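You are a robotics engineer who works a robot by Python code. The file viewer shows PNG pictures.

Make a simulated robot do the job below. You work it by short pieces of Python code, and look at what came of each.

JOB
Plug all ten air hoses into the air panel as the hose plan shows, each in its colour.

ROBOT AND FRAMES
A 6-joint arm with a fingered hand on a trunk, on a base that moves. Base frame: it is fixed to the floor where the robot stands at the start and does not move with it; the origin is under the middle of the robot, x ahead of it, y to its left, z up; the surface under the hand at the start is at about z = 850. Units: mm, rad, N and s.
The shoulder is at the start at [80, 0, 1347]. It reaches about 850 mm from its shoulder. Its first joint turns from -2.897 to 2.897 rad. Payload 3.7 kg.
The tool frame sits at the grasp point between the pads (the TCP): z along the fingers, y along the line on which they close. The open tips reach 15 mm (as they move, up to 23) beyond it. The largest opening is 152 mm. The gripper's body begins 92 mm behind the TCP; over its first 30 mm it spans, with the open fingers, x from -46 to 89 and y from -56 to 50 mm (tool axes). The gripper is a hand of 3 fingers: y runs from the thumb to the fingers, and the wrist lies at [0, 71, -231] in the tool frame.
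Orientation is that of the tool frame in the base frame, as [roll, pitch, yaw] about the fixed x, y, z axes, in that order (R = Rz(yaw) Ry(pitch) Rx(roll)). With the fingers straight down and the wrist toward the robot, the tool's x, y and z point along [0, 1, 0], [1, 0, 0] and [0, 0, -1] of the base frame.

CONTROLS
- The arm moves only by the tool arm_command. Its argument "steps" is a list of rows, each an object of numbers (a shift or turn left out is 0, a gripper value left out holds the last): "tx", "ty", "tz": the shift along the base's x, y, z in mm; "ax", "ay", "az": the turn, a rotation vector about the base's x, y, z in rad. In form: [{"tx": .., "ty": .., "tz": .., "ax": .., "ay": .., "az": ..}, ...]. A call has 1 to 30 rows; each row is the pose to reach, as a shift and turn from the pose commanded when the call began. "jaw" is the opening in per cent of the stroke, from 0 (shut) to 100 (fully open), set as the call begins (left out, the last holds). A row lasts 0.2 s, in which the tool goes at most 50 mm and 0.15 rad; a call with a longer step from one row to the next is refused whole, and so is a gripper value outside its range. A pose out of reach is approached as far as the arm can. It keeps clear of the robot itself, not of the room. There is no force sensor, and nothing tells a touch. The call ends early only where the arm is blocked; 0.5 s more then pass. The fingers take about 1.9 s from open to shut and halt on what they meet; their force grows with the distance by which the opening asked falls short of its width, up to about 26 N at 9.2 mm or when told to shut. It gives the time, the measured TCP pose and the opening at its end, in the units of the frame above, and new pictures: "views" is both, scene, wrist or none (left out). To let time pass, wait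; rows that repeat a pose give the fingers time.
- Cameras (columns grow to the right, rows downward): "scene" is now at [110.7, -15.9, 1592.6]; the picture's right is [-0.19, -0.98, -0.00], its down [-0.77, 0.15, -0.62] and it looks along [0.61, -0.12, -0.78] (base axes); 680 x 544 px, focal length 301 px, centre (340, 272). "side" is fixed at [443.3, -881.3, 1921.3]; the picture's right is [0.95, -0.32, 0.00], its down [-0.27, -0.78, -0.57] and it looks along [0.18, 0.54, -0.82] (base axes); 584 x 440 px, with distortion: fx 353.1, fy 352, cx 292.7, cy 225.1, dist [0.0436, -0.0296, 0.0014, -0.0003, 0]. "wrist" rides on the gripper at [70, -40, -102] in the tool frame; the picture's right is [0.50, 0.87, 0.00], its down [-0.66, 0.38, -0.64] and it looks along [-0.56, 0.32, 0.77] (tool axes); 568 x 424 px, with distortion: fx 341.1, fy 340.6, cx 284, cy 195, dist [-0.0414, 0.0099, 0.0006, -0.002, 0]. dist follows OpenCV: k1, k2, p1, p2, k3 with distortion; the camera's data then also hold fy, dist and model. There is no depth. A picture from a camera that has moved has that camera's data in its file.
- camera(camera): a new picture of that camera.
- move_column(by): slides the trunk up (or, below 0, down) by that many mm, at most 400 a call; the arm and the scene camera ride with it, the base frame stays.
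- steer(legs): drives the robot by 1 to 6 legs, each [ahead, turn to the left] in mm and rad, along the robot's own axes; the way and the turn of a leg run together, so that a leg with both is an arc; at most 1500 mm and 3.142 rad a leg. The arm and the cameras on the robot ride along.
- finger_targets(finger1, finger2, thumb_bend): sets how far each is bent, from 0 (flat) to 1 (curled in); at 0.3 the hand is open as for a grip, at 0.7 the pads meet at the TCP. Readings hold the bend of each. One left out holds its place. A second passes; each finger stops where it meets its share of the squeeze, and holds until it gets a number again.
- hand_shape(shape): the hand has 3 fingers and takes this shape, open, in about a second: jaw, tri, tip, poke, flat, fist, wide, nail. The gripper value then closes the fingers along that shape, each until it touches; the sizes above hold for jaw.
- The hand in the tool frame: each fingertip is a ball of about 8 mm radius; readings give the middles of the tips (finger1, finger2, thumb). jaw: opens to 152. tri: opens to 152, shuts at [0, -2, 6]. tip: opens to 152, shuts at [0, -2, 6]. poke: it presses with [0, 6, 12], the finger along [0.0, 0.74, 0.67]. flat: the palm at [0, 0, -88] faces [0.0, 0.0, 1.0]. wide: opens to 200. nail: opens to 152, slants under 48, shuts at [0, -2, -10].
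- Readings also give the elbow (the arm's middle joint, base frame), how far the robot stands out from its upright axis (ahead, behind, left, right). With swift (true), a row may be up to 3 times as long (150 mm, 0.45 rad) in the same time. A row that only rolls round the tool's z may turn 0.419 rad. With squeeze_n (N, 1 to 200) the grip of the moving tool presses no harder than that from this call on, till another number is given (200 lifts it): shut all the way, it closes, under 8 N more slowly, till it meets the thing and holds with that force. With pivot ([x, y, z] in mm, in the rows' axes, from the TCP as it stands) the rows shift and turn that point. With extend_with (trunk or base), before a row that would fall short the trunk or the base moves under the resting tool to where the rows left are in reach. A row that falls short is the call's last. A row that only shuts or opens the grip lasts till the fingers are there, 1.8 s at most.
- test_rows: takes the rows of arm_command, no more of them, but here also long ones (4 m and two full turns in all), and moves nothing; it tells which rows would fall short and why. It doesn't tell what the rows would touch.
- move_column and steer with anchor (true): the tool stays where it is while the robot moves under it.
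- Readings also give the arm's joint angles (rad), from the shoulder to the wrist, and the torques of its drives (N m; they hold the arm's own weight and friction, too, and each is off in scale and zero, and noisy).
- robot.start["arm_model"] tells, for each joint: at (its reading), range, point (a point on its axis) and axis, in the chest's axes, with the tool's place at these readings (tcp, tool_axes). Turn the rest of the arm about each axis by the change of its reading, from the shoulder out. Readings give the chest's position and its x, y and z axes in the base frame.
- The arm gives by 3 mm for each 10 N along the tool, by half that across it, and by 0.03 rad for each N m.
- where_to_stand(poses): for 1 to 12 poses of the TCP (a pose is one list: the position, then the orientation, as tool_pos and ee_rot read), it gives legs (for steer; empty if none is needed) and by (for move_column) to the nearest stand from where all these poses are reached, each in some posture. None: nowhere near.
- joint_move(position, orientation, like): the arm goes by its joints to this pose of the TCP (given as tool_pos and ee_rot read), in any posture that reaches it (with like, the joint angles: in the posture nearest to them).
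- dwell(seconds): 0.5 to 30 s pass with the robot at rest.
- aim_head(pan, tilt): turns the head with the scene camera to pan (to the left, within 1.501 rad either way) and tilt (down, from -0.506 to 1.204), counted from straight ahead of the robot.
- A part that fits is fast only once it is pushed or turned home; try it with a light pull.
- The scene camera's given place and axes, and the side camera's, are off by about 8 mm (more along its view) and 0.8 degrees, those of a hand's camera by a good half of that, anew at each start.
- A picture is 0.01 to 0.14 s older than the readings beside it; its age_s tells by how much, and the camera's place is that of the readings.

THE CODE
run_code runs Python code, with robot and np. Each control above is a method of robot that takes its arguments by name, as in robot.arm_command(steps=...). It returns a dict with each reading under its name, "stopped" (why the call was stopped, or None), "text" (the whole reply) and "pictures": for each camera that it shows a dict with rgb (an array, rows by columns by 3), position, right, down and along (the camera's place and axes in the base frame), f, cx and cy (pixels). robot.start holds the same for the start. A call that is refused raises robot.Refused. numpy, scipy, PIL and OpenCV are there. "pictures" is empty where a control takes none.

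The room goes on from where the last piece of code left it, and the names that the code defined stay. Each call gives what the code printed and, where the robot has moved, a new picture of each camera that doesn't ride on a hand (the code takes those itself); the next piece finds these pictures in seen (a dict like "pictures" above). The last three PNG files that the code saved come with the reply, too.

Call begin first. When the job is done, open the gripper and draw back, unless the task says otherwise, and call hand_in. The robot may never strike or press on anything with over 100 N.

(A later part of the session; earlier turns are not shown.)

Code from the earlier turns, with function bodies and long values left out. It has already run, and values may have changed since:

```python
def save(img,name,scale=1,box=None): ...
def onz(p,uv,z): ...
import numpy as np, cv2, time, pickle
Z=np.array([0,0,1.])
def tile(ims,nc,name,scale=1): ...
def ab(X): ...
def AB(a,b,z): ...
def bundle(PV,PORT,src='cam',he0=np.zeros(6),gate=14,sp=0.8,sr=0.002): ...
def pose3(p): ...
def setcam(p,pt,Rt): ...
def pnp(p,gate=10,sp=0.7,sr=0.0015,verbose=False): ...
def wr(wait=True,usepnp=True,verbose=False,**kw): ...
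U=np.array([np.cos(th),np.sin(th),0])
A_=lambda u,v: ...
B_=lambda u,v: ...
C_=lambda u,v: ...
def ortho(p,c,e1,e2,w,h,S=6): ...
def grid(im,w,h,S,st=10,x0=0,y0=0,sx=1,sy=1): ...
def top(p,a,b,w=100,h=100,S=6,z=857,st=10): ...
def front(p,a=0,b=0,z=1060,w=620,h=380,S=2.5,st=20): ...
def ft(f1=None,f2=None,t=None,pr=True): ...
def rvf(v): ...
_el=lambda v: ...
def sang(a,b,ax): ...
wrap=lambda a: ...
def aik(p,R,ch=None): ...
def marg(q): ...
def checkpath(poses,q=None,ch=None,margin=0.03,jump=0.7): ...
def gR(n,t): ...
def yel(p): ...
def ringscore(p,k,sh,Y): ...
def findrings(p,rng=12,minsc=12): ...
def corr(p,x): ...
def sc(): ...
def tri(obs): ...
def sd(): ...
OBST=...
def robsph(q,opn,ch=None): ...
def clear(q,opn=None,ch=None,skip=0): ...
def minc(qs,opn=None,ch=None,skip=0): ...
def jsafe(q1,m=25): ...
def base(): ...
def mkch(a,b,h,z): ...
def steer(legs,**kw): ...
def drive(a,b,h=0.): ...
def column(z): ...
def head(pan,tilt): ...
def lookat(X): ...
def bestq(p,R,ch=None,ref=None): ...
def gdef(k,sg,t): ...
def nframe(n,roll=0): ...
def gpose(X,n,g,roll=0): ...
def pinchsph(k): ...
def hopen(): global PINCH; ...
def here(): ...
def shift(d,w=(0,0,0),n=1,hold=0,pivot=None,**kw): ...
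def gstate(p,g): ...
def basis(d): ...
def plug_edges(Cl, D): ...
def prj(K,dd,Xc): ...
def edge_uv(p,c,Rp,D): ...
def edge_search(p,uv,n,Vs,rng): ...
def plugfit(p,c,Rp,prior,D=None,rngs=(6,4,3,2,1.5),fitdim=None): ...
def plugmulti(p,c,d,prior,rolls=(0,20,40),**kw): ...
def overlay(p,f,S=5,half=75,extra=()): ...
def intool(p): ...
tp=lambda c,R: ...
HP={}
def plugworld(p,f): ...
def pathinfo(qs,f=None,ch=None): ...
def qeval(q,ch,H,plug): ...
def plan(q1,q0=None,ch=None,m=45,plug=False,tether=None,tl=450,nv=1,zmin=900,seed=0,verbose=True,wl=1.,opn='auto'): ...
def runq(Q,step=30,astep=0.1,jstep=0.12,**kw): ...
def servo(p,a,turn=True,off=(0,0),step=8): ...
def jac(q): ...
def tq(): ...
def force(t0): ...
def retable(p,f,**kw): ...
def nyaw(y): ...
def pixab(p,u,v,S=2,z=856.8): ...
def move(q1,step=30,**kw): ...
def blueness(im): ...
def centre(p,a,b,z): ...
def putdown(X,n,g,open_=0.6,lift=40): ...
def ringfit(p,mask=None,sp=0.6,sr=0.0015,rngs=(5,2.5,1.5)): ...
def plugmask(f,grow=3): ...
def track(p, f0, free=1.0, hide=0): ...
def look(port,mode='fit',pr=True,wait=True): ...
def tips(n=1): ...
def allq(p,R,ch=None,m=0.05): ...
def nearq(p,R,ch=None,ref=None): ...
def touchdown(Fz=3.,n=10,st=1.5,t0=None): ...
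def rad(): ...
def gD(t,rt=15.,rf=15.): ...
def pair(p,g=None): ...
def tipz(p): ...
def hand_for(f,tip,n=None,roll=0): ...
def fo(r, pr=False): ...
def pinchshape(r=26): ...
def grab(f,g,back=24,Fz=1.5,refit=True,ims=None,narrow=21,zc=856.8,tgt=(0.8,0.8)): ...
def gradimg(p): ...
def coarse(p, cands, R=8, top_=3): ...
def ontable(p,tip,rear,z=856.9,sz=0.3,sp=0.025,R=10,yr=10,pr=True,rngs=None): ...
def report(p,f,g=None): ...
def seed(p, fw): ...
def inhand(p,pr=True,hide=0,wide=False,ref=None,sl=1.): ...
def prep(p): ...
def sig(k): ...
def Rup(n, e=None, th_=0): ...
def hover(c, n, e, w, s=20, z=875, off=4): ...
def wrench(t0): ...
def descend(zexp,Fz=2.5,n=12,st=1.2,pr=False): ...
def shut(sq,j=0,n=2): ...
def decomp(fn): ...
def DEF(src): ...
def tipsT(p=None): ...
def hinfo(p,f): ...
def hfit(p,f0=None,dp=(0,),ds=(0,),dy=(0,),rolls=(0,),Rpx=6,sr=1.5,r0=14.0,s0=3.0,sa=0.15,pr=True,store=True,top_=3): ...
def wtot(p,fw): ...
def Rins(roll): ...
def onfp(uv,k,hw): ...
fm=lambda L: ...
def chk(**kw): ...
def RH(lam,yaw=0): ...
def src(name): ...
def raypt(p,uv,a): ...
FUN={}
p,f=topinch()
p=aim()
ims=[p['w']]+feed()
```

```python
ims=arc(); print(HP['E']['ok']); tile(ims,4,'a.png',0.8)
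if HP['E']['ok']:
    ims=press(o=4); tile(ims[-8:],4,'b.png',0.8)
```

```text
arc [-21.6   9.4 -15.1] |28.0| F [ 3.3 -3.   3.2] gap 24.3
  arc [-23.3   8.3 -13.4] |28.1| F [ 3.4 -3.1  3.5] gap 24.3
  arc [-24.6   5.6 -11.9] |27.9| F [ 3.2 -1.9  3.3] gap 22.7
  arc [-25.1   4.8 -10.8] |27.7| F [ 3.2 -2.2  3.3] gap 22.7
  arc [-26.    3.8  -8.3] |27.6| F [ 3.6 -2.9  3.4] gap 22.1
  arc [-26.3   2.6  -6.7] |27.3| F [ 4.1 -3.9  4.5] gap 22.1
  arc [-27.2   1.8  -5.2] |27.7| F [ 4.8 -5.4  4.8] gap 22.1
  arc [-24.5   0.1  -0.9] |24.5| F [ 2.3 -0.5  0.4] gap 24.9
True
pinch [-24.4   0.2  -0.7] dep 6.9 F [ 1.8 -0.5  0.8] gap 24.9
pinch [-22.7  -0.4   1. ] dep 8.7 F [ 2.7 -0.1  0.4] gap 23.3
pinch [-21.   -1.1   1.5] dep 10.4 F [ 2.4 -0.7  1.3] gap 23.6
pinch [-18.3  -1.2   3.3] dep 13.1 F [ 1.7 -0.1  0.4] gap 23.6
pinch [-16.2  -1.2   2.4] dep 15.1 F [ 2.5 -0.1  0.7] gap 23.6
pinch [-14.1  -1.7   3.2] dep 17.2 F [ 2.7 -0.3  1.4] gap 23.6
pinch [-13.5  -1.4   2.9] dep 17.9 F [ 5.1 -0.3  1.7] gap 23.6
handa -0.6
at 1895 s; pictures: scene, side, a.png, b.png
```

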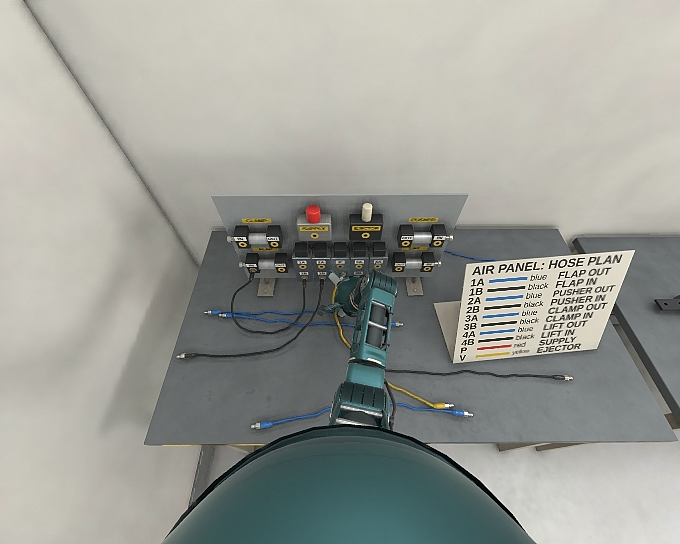

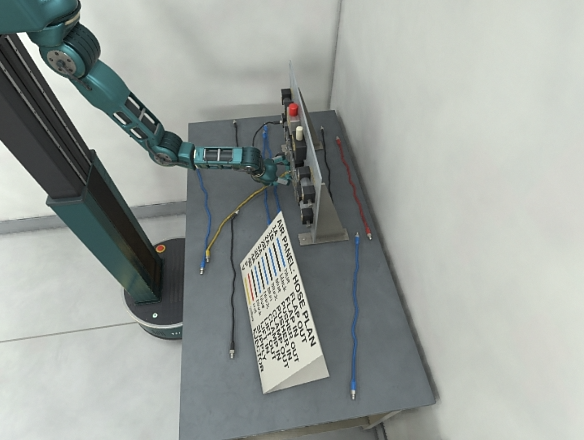

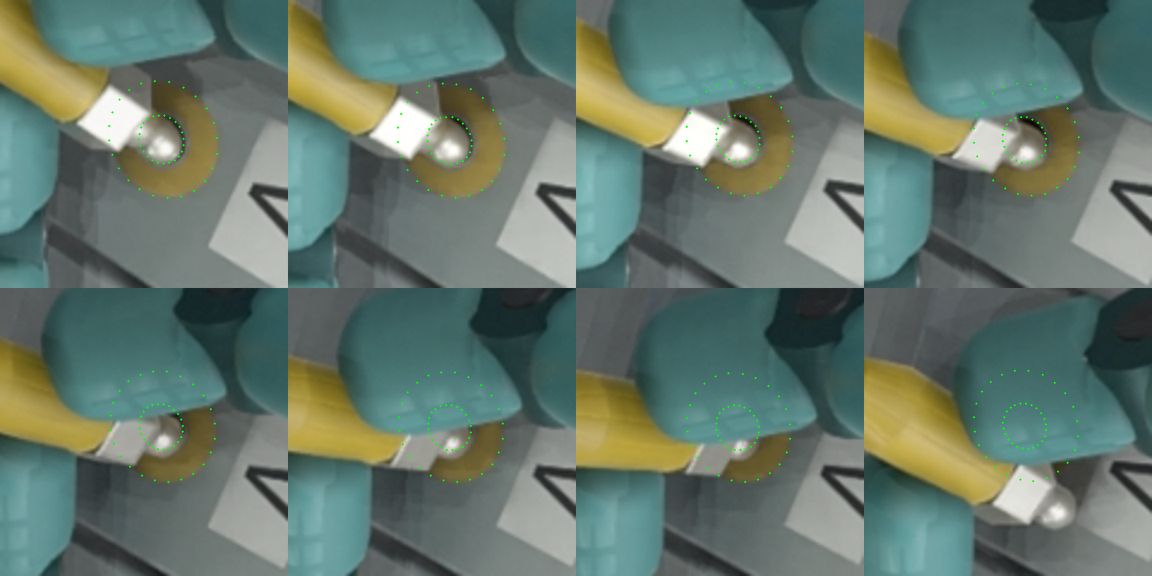

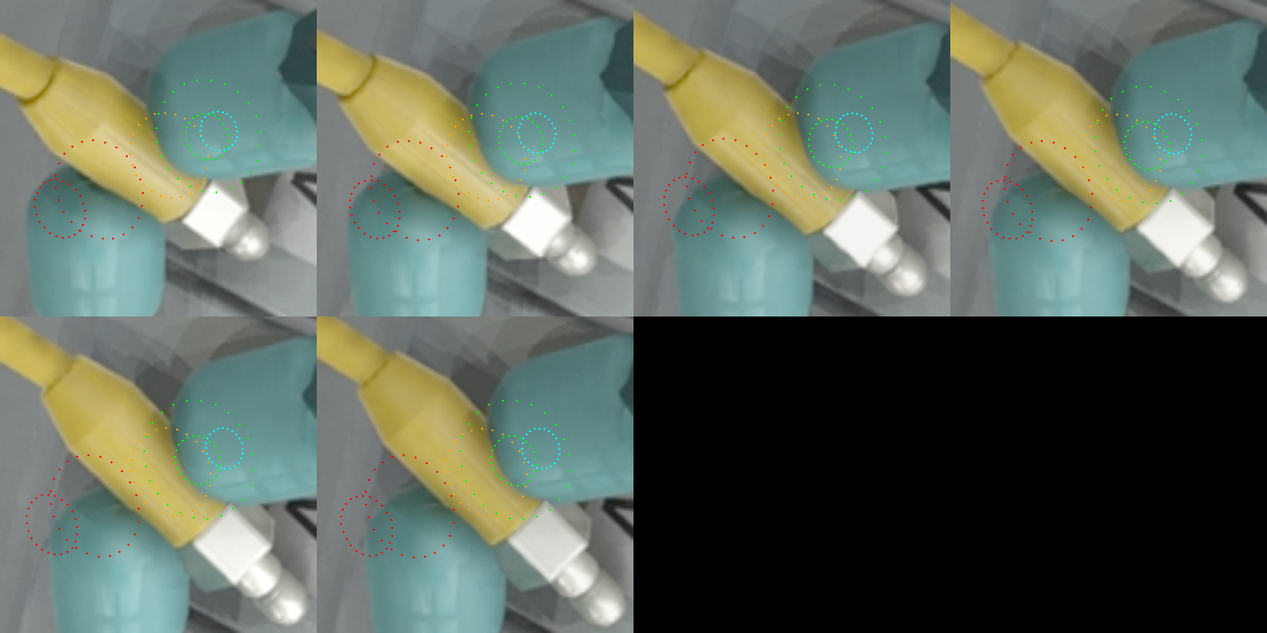

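```python
shift(-25*U,n=3); shift(-25*U,n=2,hold=1)
p=wr(usepnp=False); f=pfit(p,HP['f'],2,dp=(-80,-72,-64,-56,-48,-40)); save(p['rgb'],'b.png',1.5)
print(decomp(hookp)); print(decomp(ft))
```

```text
pinch: phi -2.4 side -1.9 s 15.3 out 1.2 ox 1.0 gap 23.6 score 0.63
repiv f phi c2 =>g Rpin f lam f 'sd' [] neg 0.5 * c3 =>R
np .radians lam phi - c1 =>('pit', 'zh') 3.5 max np .cos min pit 0 c2 c1 0.5 c2 / - aT np .tan min pit 0 c2 c1 * + dz + =>zT
AB aT bh zT c3 R tipT g c1 @ - R L2 ret
None
dict f1 f2 t ('finger1', 'finger2', 'thumb_bend') c3 .items c0 k v =>('k', 'v') v ? k float v c1 =>kw =>k =>v
upd robot .finger_targets () kw c1 c1 =>r
pr ? print kw 'bend' r 'bend' [] 'tips' r 'fingertips' [] 'open' r 'opening' [] c7
r ret
=>v =>k
None
at 1897 s; pictures: scene, side, b.png
```

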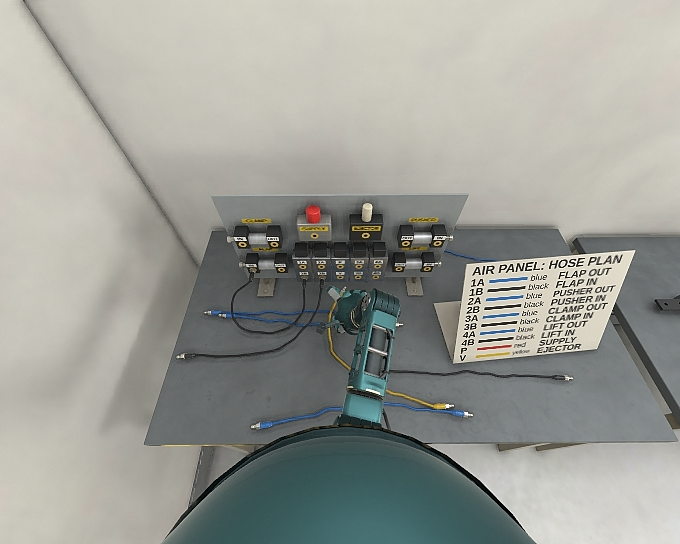

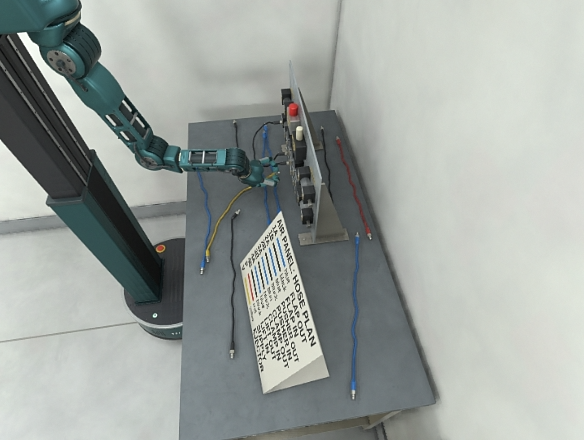

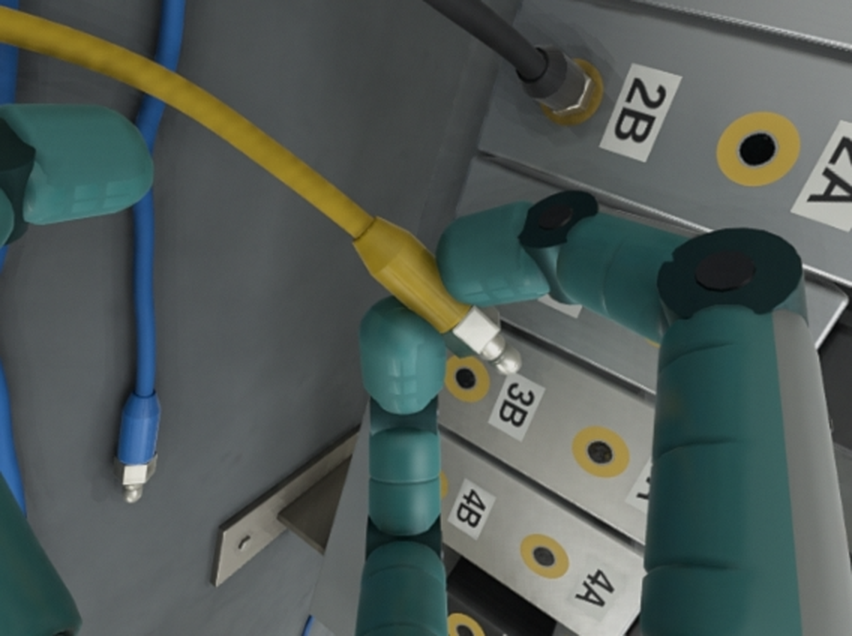

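```python
HP['f']=f
ft(t=0.12)
p=wr(usepnp=False); f=pfit(p,HP['f'],1); HP['f']=f; save(p['rgb'],'b.png',1.5)
for l0,l1,ro in ((42,52,25),(36,48,25),(36,56,25),(42,58,25),(38,52,32)):
    print(l0,l1,ro); E=plan_entry('V',roll=ro,lam0=l0,lam1=l1)
```

```text
{'thumb_bend': 0.12} bend [0.69, 0.77, 0.13] tips [[17.6, 10.5, -5.5], [-5.8, 2.6, -12.4], [-0.2, -91.0, 0.0]] open 86.7
pinch: phi -0.4 side -1.1 s 13.4 out -2.3 ox 1.3 gap 25.6 score 0.60
42 52 25
ent yaw -12.0 handa 5.1 plugs (np.float64(7.7), '2B', 'f0.1') qm 0.31 {}
fin yaw -12.0 handa 2.7 plugs (np.float64(21.7), '2B', 'f0.0') qm 0.44 {}
36 48 25
ent yaw -12.0 handa 7.2 plugs (np.float64(9.8), '2B', 'f0.0') qm 0.23 {}
fin yaw -12.0 handa 3.8 plugs (np.float64(22.0), '2B', 'f0.0') qm 0.4 {}
36 56 25
ent yaw -12.0 handa 7.2 plugs (np.float64(9.8), '2B', 'f0.0') qm 0.23 {}
fin yaw -12.0 handa 1.6 plugs (np.float64(21.3), '2B', 'f0.1') qm 0.47 {}
42 58 25
ent yaw -12.0 handa 5.1 plugs (np.float64(7.7), '2B', 'f0.1') qm 0.31 {}
fin yaw -12.0 handa 1.0 plugs (np.float64(21.0), '2B', 'f0.1') qm 0.48 {}
38 52 32
ent yaw -12.0 handa 6.5 plugs (np.float64(11.1), '2B', 'f0.0') qm 0.17 {}
fin yaw -12.0 handa 2.7 plugs (np.float64(24.0), '2B', 'f0.0') qm 0.38 {}
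at 1899 s; pictures: scene, side, b.png
```

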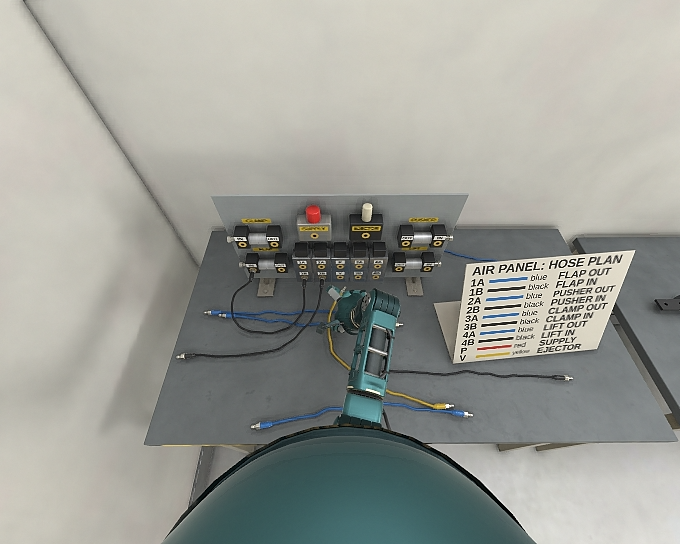

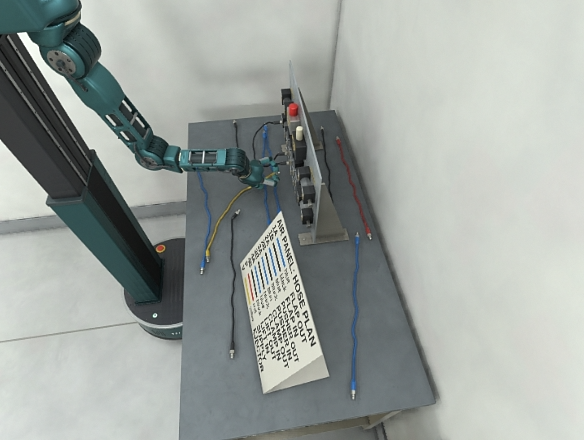

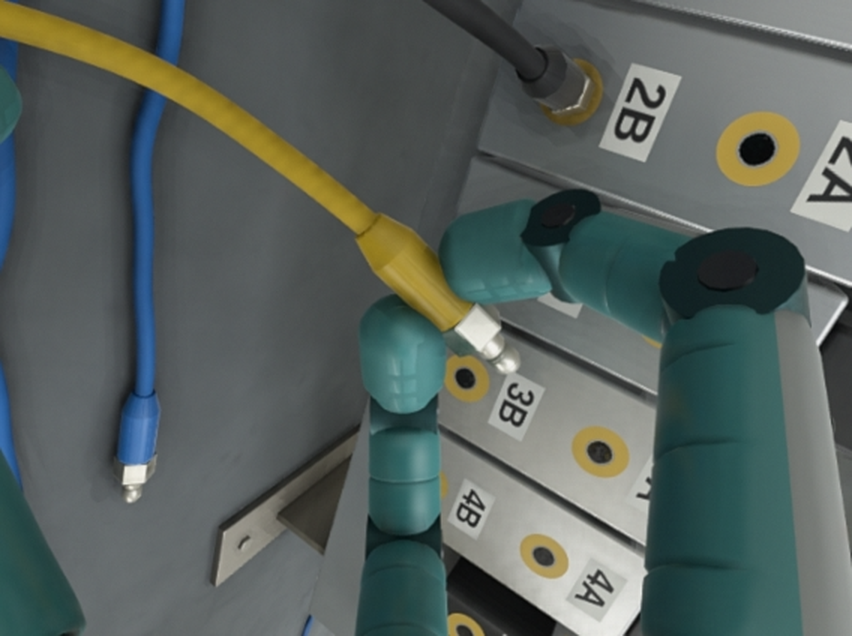

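```python
DEF('''
def putdown(a,b,yaw=0,mid=True):
    R=RH(0,yaw); T=np.array(ST['r']['fingertips']); m=T[:2].mean(0)
    zt=850+8+T[:,2].max()+1.0
    X=AB(a,b,zt)-(R@m)*np.array([1,1,0])
    via([(X+45*Z,R),(X+6*Z,R)],step=15,astep=0.07); shift((0,0,-5),n=2,hold=2)
    ft(f1=0.6,f2=0.6,pr=False); shift((0,0,40),n=3,hold=1); shape('nail',24)
''')
shift(-30*U,n=2); ft(t=0.3)
toa(-680,anchor=True)
putdown(-180,-10,0)
p=wr(usepnp=False); save(top(p,-180,-10,240,240,4,z=857,st=20),'a.png',1)
```

```text
{'thumb_bend': 0.3} bend [0.69, 0.77, 0.3] tips [[17.6, 10.5, -5.5], [-5.8, 2.6, -12.4], [-0.3, -84.1, 6.2]] open 81.2
via: unreachable at 8 of 18 [ 0.12  0.41  1.28  0.15 -1.98 -0.11]
Traceback (most recent call last):
  File "code287", line 11, in <module>
    putdown(-180,-10,0)
    ~~~~~~~^^^^^^^^^^^^
Halt
at 1902 s; pictures: scene, side
```

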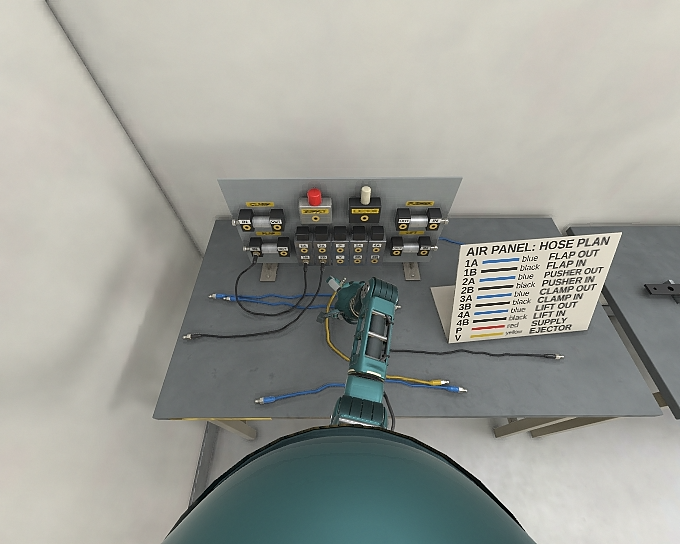

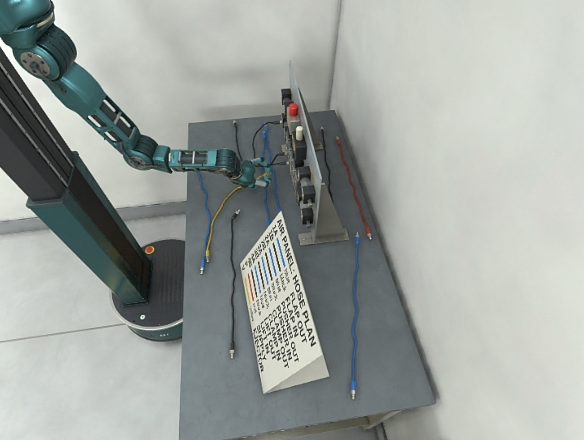

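```python
for A in (-680,-620,-560):
  for zt in (1468,1370,1300):
    ch=mkch(A,0,0,zt); out=[]
    for yaw in (-40,-20,0,20,40,60):
        X=AB(-180,-10,852); m=standscore([(X,RH(0,yaw)),(X+40*Z,RH(0,yaw))],ch)
        d=nyaw(np.radians(yaw)); tip=(-180+30*np.cos(np.radians(yaw)),-10+30*np.sin(np.radians(yaw))); rear=(-180-20*np.cos(np.radians(yaw)),-10-20*np.sin(np.radians(yaw)))
        out.append('%d: %.2f/%.2f/%.2f'%(yaw,m,standscore(pickposes(tip,rear,'A'),ch),standscore(pickposes(tip,rear,'B'),ch)))
    print(A,zt,out)
```

```text
-680 1468 ['-40: -1.00/0.11/-1.00', '-20: -1.00/-1.00/-1.00', '0: -1.00/-1.00/-1.00', '20: -1.00/-1.00/-1.00', '40: -1.00/-1.00/0.13', '60: 0.07/-1.00/0.25']
-680 1370 ['-40: -1.00/-1.00/-1.00', '-20: -1.00/-1.00/-1.00', '0: -1.00/-1.00/-1.00', '20: -1.00/-1.00/-1.00', '40: -1.00/-1.00/-1.00', '60: -1.00/-1.00/0.13']
-680 1300 ['-40: -1.00/-1.00/-1.00', '-20: -1.00/-1.00/-1.00', '0: -1.00/-1.00/-1.00', '20: -1.00/-1.00/-1.00', '40: -1.00/-1.00/-1.00', '60: -1.00/-1.00/-1.00']
-620 1468 ['-40: -1.00/0.11/-1.00', '-20: -1.00/-1.00/-1.00', '0: -1.00/-1.00/-1.00', '20: -1.00/-1.00/-1.00', '40: -1.00/-1.00/0.14', '60: 0.02/-1.00/0.32']
-620 1370 ['-40: -1.00/-1.00/-1.00', '-20: -1.00/-1.00/-1.00', '0: -1.00/-1.00/-1.00', '20: -1.00/-1.00/-1.00', '40: -1.00/-1.00/-1.00', '60: -1.00/-1.00/0.05']
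-620 1300 ['-40: -1.00/-1.00/-1.00', '-20: -1.00/-1.00/-1.00', '0: -1.00/-1.00/-1.00', '20: -1.00/-1.00/-1.00', '40: -1.00/-1.00/-1.00', '60: -1.00/-1.00/-1.00']
-560 1468 ['-40: -1.00/0.04/-1.00', '-20: -1.00/-1.00/-1.00', '0: -1.00/-1.00/-1.00', '20: -1.00/-1.00/-1.00', '40: -1.00/-1.00/0.07', '60: -1.00/-1.00/0.27']
-560 1370 ['-40: -1.00/-1.00/-1.00', '-20: -1.00/-1.00/-1.00', '0: -1.00/-1.00/-1.00', '20: -1.00/-1.00/-1.00', '40: -1.00/-1.00/-1.00', '60: -1.00/-1.00/-1.00']
-560 1300 ['-40: -1.00/-1.00/-1.00', '-20: -1.00/-1.00/-1.00', '0: -1.00/-1.00/-1.00', '20: -1.00/-1.00/-1.00', '40: -1.00/-1.00/-1.00', '60: -1.00/-1.00/-1.00']
at 1902 s; pictures: none, as the robot has not moved
```

```python
DEF('''
def putdown(a,b,yaw=70,mids=()):
    R=RH(0,yaw); T=np.array(ST['r']['fingertips']); m=T[:2].mean(0)
    zt=850+8+T[:,2].max()+1.0
    X=AB(a,b,zt)-(R@m)*np.array([1,1,0])
    via(list(mids)+[(X+25*Z,R),(X+6*Z,R)],step=15,astep=0.07); shift((0,0,-5),n=2,hold=2)
    ft(f1=0.6,f2=0.6,pr=False); shift((0,0,40),n=3,hold=1); shape('nail',24)
''')
ft(t=0.05)
mids=[(AB(-160,10,915),RH(35,45))]
print(via(mids+[(AB(-195,20,880),RH(0,78))],go=False)[0])
putdown(-195,20,78,mids)
p=wr(usepnp=False); save(top(p,-195,20,240,240,4,z=857,st=20),'a.png',1)
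```

```text
{'thumb_bend': 0.05} bend [0.68, 0.77, 0.12] tips [[17.6, 10.5, -5.5], [-5.8, 2.6, -12.4], [0.4, -112.8, -12.1]] open 109.8
True
at 1918 s; pictures: scene, side, a.png
```

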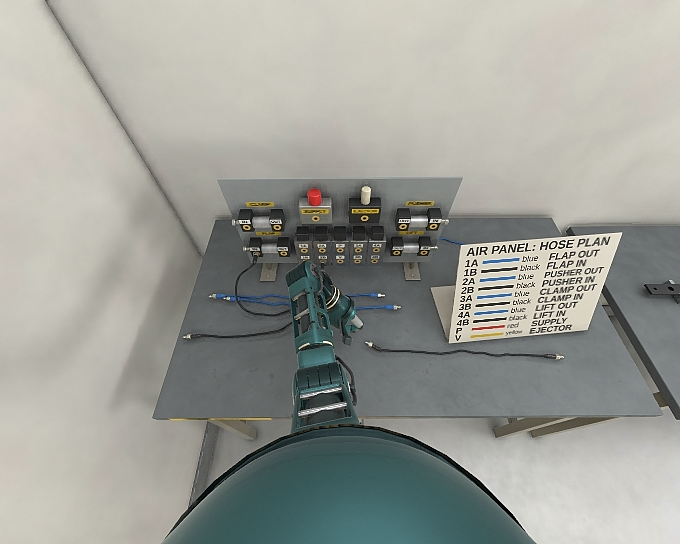

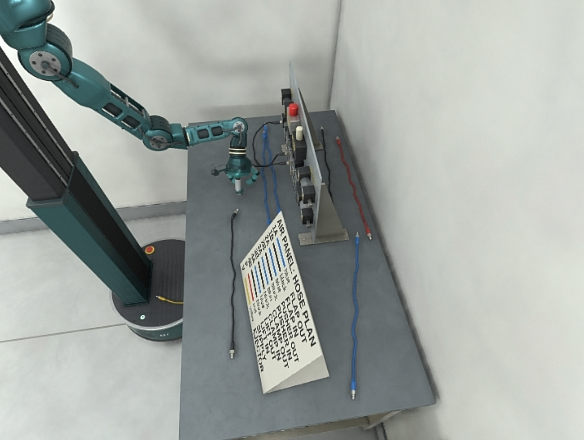

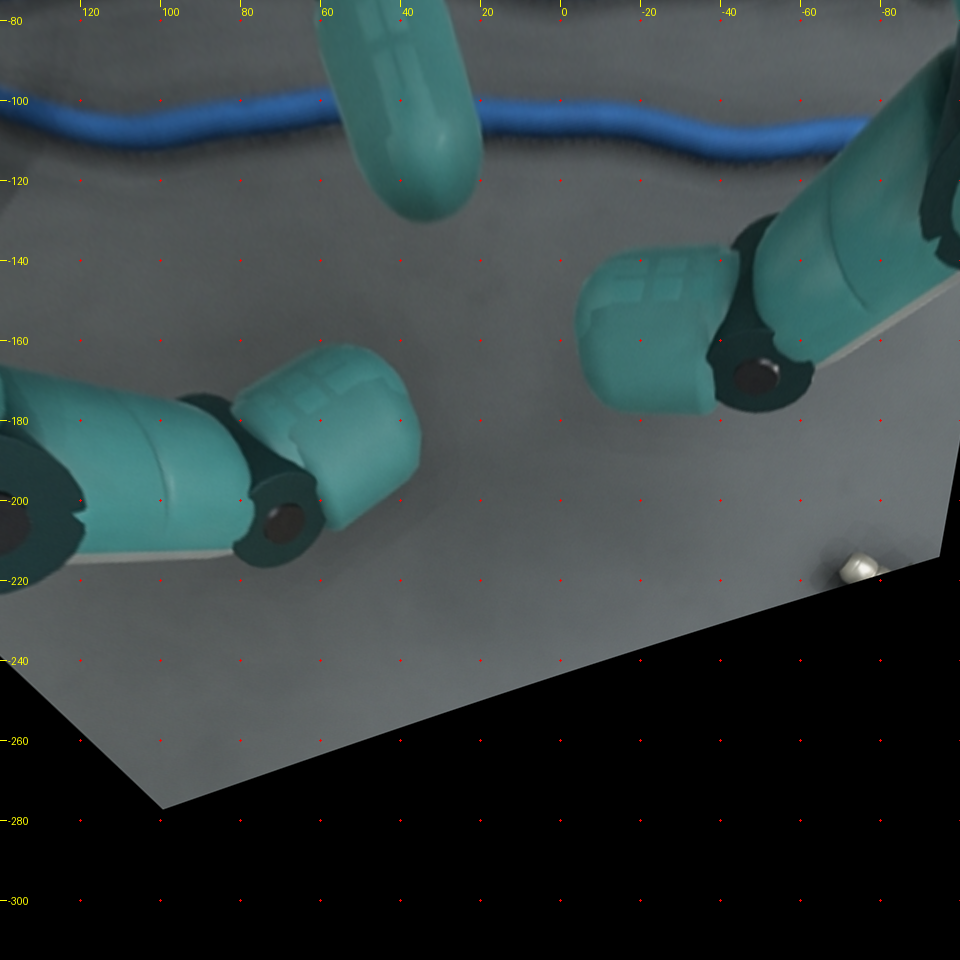

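```python
s_=sd(); save(s_['rgb'],'a.png',5,(60,200,260,380))
print([k for k in FUN])
print(base())
```

```text
['save', 'Kd', 'camR', 'ray', 'onz', 'proj', 'tri', 'least_squares', 'rv', 'eul', 'toeul', 'logR', 'fk', 'upd', 'cur', 'curq', 'chest', 'ik', 'brief', 'row', 'rel', 'goto', 'grip', 'cam', 'allik', 'frame', 'q7', 'jm', 'tiltR', 'bad', 'follow', 'line', 'checkpath', 'wfk', 'jposes', 'jgo', 'lookat', 'tile', 'br', 'toolcam', 'onplane', 'campose', 'view', 'ab', 'AB', 'boxd', 'handsph', 'robsph', 'clear', 'jsafe', 'rings', 'okq', 'snap', 'bundle', 'src', 'pose3', 'setcam', 'pnp', 'wr', 'A_', 'B_', 'C_', 'ortho', 'grid', 'top', 'front', 'ft', 'rvf', '_el', 'sang', 'wrap', 'aik', 'marg', 'gR', 'gpose', 'map_coordinates', 'yel', 'ringscore', 'findrings', 'corr', 'sc', 'sd', 'hopen', 'minc', 'base', 'mkch', 'steer', 'drive', 'column', 'head', 'bestq', 'gdef', 'nframe', 'pinchsph', 'pinchshape', 'here', 'shift', 'gstate', 'gaussian_filter', 'binary_dilation', 'basis', 'plug_edges', 'prj', 'prep', 'edge_uv', 'edge_search', 'plugfit', 'plugmulti', 'overlay', 'intool', 'tp', 'inhand', 'hand_for', 'plugworld', 'pathinfo', 'minimize', 'qeval', 'plan', 'runq', 'move', 'look', 'servo', 'jac', 'tq', 'force', 'ontable', 'retable', 'nyaw', 'pixab', 'tipz', 'blueness', 'centre', 'putdown', 'ringfit', 'plugmask', 'track', 'tips', 'allq', 'nearq', 'touchdown', 'grab', 'rad', 'gD', 'pair', 'fo', 'gradimg', 'coarse', 'report', 'seed', 'sig', 'Rup', 'hover', 'wrench', 'descend', 'shut', 'decomp', 'DEF', 'tipsT', 'hinfo', 'hfit', 'wtot', 'Rins', 'sidestep', 'npick', 'tipT', 'gripT', 'onfp', 'laydown', 'fjoints', 'support', 'margin', 'udir', 'dpick', 'fm', 'via', 'ahead', 'toa', 'G_', 'chk', 'RL', 'RH', 'hfit2', 'info2', 'hookpose', 'handa', 'repivot', 'Rfor', 'tipP', 'portpose', 'look3',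 'shape', 'drag', 'qm', 'standscore', 'fitstand', 'setstand', 'fn', '_follow0', 'pickposes', 'pickopts', 'gohover', 'pframe', 'pinfo', 'repiv', 'Rpin', 'hookp', 'pfit', 'pmake', 'wire', 'raypt', 'pstat', 'hoseposes', 'hosehover', 'hosegrab', 'hosedrop', 'dopick', 'topinch', 'Rport', 'aimlook', 'ballview', 'slerp', 'arc', 'press', 'turn', 'seatfit', 'Rch', 'backup']
(np.float64(-677.6572009303047), np.float64(0.45055744010186705), np.float64(-0.004523770906135649), np.float64(1465.0))
at 1918 s; pictures: a.png
```

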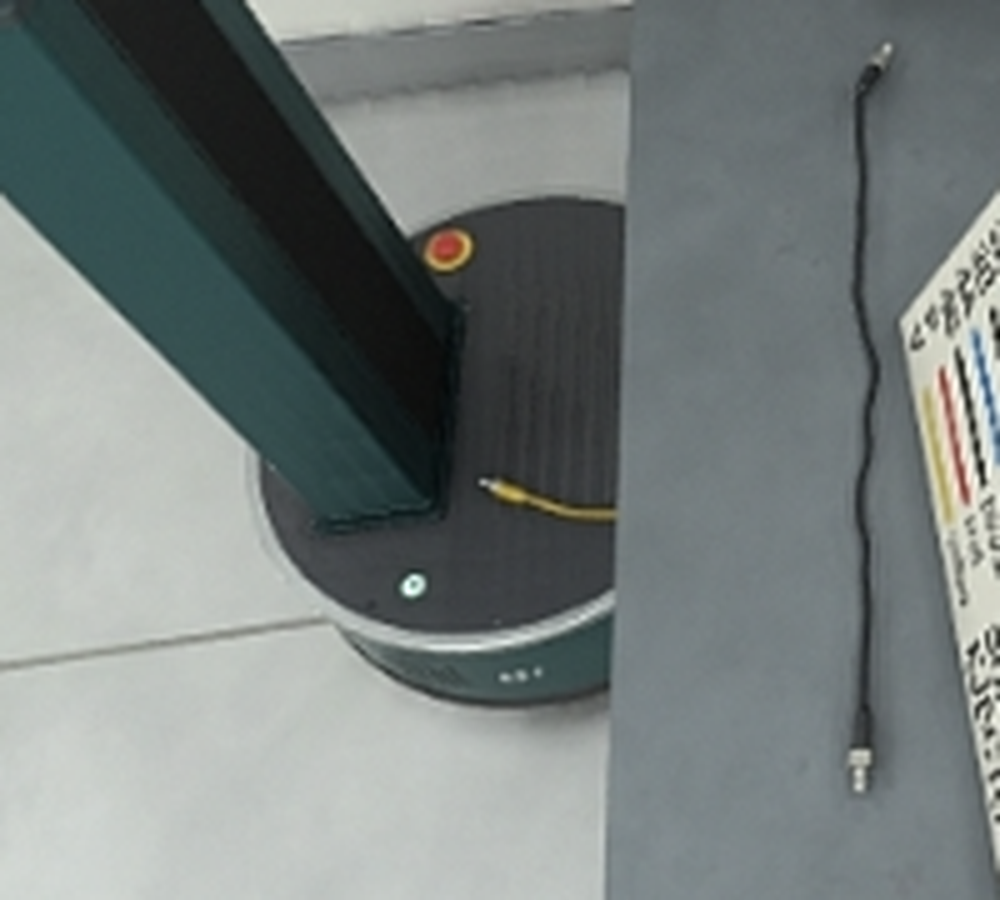

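```python
import inspect
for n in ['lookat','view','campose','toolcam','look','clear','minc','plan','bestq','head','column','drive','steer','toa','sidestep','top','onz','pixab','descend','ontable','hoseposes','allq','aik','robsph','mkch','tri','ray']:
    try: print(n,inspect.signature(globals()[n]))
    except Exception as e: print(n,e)
print(OBST)
for n in ['lookat','view','campose','clear','robsph','minc','hoseposes','descend','bestq']:
    print('--',n); decomp(globals()[n])
```

```text
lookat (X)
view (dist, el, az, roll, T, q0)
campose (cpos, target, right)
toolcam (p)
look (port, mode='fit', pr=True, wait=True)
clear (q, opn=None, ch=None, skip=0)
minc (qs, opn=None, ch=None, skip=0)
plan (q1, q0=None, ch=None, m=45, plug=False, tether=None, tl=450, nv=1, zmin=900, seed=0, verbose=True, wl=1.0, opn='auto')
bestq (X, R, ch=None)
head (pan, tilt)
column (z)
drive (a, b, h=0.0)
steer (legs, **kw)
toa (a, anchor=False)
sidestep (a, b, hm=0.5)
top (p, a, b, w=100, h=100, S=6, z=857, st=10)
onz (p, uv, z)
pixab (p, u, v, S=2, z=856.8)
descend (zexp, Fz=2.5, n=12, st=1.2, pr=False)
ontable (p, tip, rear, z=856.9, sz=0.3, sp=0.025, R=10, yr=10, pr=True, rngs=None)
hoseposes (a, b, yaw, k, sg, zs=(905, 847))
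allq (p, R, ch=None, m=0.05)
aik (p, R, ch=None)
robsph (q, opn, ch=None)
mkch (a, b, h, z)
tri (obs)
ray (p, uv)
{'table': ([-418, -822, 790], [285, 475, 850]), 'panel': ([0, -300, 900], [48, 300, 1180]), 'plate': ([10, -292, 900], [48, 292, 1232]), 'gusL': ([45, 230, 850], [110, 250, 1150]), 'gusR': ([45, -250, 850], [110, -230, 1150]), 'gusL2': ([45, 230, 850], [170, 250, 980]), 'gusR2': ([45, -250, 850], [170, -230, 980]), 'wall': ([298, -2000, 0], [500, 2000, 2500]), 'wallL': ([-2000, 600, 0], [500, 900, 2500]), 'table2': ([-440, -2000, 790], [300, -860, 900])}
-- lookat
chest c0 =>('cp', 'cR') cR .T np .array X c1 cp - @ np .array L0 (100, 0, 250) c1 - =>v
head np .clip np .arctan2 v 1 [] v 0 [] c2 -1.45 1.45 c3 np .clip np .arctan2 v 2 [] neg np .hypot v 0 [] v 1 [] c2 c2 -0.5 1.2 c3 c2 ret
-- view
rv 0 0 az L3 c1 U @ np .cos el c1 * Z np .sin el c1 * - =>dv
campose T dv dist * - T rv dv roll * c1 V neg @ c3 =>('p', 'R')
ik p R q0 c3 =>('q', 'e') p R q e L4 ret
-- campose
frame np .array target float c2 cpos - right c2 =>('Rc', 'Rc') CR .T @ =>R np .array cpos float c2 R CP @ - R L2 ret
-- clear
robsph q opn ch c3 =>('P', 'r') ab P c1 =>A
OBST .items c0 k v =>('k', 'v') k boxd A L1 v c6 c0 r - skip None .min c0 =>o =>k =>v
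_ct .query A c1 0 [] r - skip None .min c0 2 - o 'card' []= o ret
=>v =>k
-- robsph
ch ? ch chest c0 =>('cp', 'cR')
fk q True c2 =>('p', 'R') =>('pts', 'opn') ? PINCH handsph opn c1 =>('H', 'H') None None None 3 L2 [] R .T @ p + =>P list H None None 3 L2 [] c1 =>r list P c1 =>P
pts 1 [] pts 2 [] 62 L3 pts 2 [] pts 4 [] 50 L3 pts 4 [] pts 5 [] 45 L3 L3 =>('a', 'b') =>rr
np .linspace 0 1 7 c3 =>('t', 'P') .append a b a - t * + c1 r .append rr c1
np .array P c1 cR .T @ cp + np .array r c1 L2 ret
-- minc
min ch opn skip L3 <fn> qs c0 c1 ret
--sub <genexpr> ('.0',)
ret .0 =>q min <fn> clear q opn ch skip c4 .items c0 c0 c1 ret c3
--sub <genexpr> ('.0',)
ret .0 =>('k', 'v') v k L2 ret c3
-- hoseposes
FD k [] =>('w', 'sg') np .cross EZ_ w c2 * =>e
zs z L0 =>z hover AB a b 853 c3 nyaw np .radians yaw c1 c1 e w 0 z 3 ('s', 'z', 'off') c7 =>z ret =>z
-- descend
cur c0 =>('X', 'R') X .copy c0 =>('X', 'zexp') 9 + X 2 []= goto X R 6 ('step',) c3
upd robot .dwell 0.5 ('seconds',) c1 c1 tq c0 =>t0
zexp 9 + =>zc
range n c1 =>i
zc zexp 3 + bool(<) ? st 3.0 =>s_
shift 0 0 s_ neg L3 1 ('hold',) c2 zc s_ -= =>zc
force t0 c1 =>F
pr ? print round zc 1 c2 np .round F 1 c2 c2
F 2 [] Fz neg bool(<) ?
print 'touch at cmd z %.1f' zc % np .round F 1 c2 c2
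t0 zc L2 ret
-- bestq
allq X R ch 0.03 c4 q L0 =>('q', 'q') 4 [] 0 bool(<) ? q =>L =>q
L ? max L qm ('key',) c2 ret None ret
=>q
at 1918 s; pictures: none, as the robot has not moved
```

```python
DEF('''
def camsearch(cposs,target,opn=100,m=35):
    best=None; q0=curq()
    for cp in cposs:
        dv=target-cp; dv/=np.linalg.norm(dv); r0=np.cross(dv,U+0.3*Z); r0/=np.linalg.norm(r0)
        for ro in np.radians(np.arange(0,360,20)):
            X,R=campose(cp,target,rv(dv*ro)@r0)
            for q in allq(X,R):
                c=min(clear(q,opn).values())
                if c<m or selfclr(q,opn)<25: continue
                s=min(qm(q),0.3)-0.03*np.abs(q-q0).sum()
                if best is None or s>best[0]: best=(s,q,cp,ro,c)
    return best
def selfclr(q,opn=100,ch=None):
    P,r=robsph(q,opn,ch); cp,cR=ch or chest(); L=(P-cp)@cR; n=len(P)-21
    L=L[list(range(n))+list(range(n+7,n+21))]; r=r[list(range(n))+list(range(n+7,n+21))]
    d1=boxd(L,[-220,-90,-2000],[0,90,0])-r
    W=L@cR.T+cp; rr=np.hypot(L[:,0],L[:,1]); d2=np.hypot(np.maximum(rr-270,0),np.maximum(W[:,2]-290,0))-r
    return min(d1.min(),d2.min())
''')
s_=sd()
for uv in ((157.2,296.6),(183,302.6)):
    for z in (250,290): print(uv,z,ab(onz(s_,np.array(uv),z)).round(0))
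b=camsearch([AB(a,bb,z) for a in (-480,-520) for bb in (-280,-340,-400) for z in (960,1020)],AB(-380,-80,0)); print(b[0],b[1].round(2),ab(b[2]),b[3:])
```

```text
(157.2, 296.6) 250 [-692.  -95.  250.]
(157.2, 296.6) 290 [-679. -115.  290.]
(183, 302.6) 250 [-564. -147.  250.]
(183, 302.6) 290 [-553. -166.  290.]
0.18978906260035877 [ 0.96  0.17  1.39 -0.81 -1.25 -2.54] [-520. -400. 1020.] (np.float64(2.792526803190927), np.float64(39.99054327317515))
at 1918 s; pictures: none, as the robot has not moved
```

```python
shift((0,0,50),n=3)
move(b[1]); shape('jaw',100)
p=wr(usepnp=False); save(p['rgb'],'a.png',2.4); save(top(p,-400,-100,1200,900,1.2,z=5,st=100),'b.png',1)
```

```text
plan ok True min clr 45 len 501 zmax 946
at 1933 s; pictures: scene, side, a.png, b.png
```

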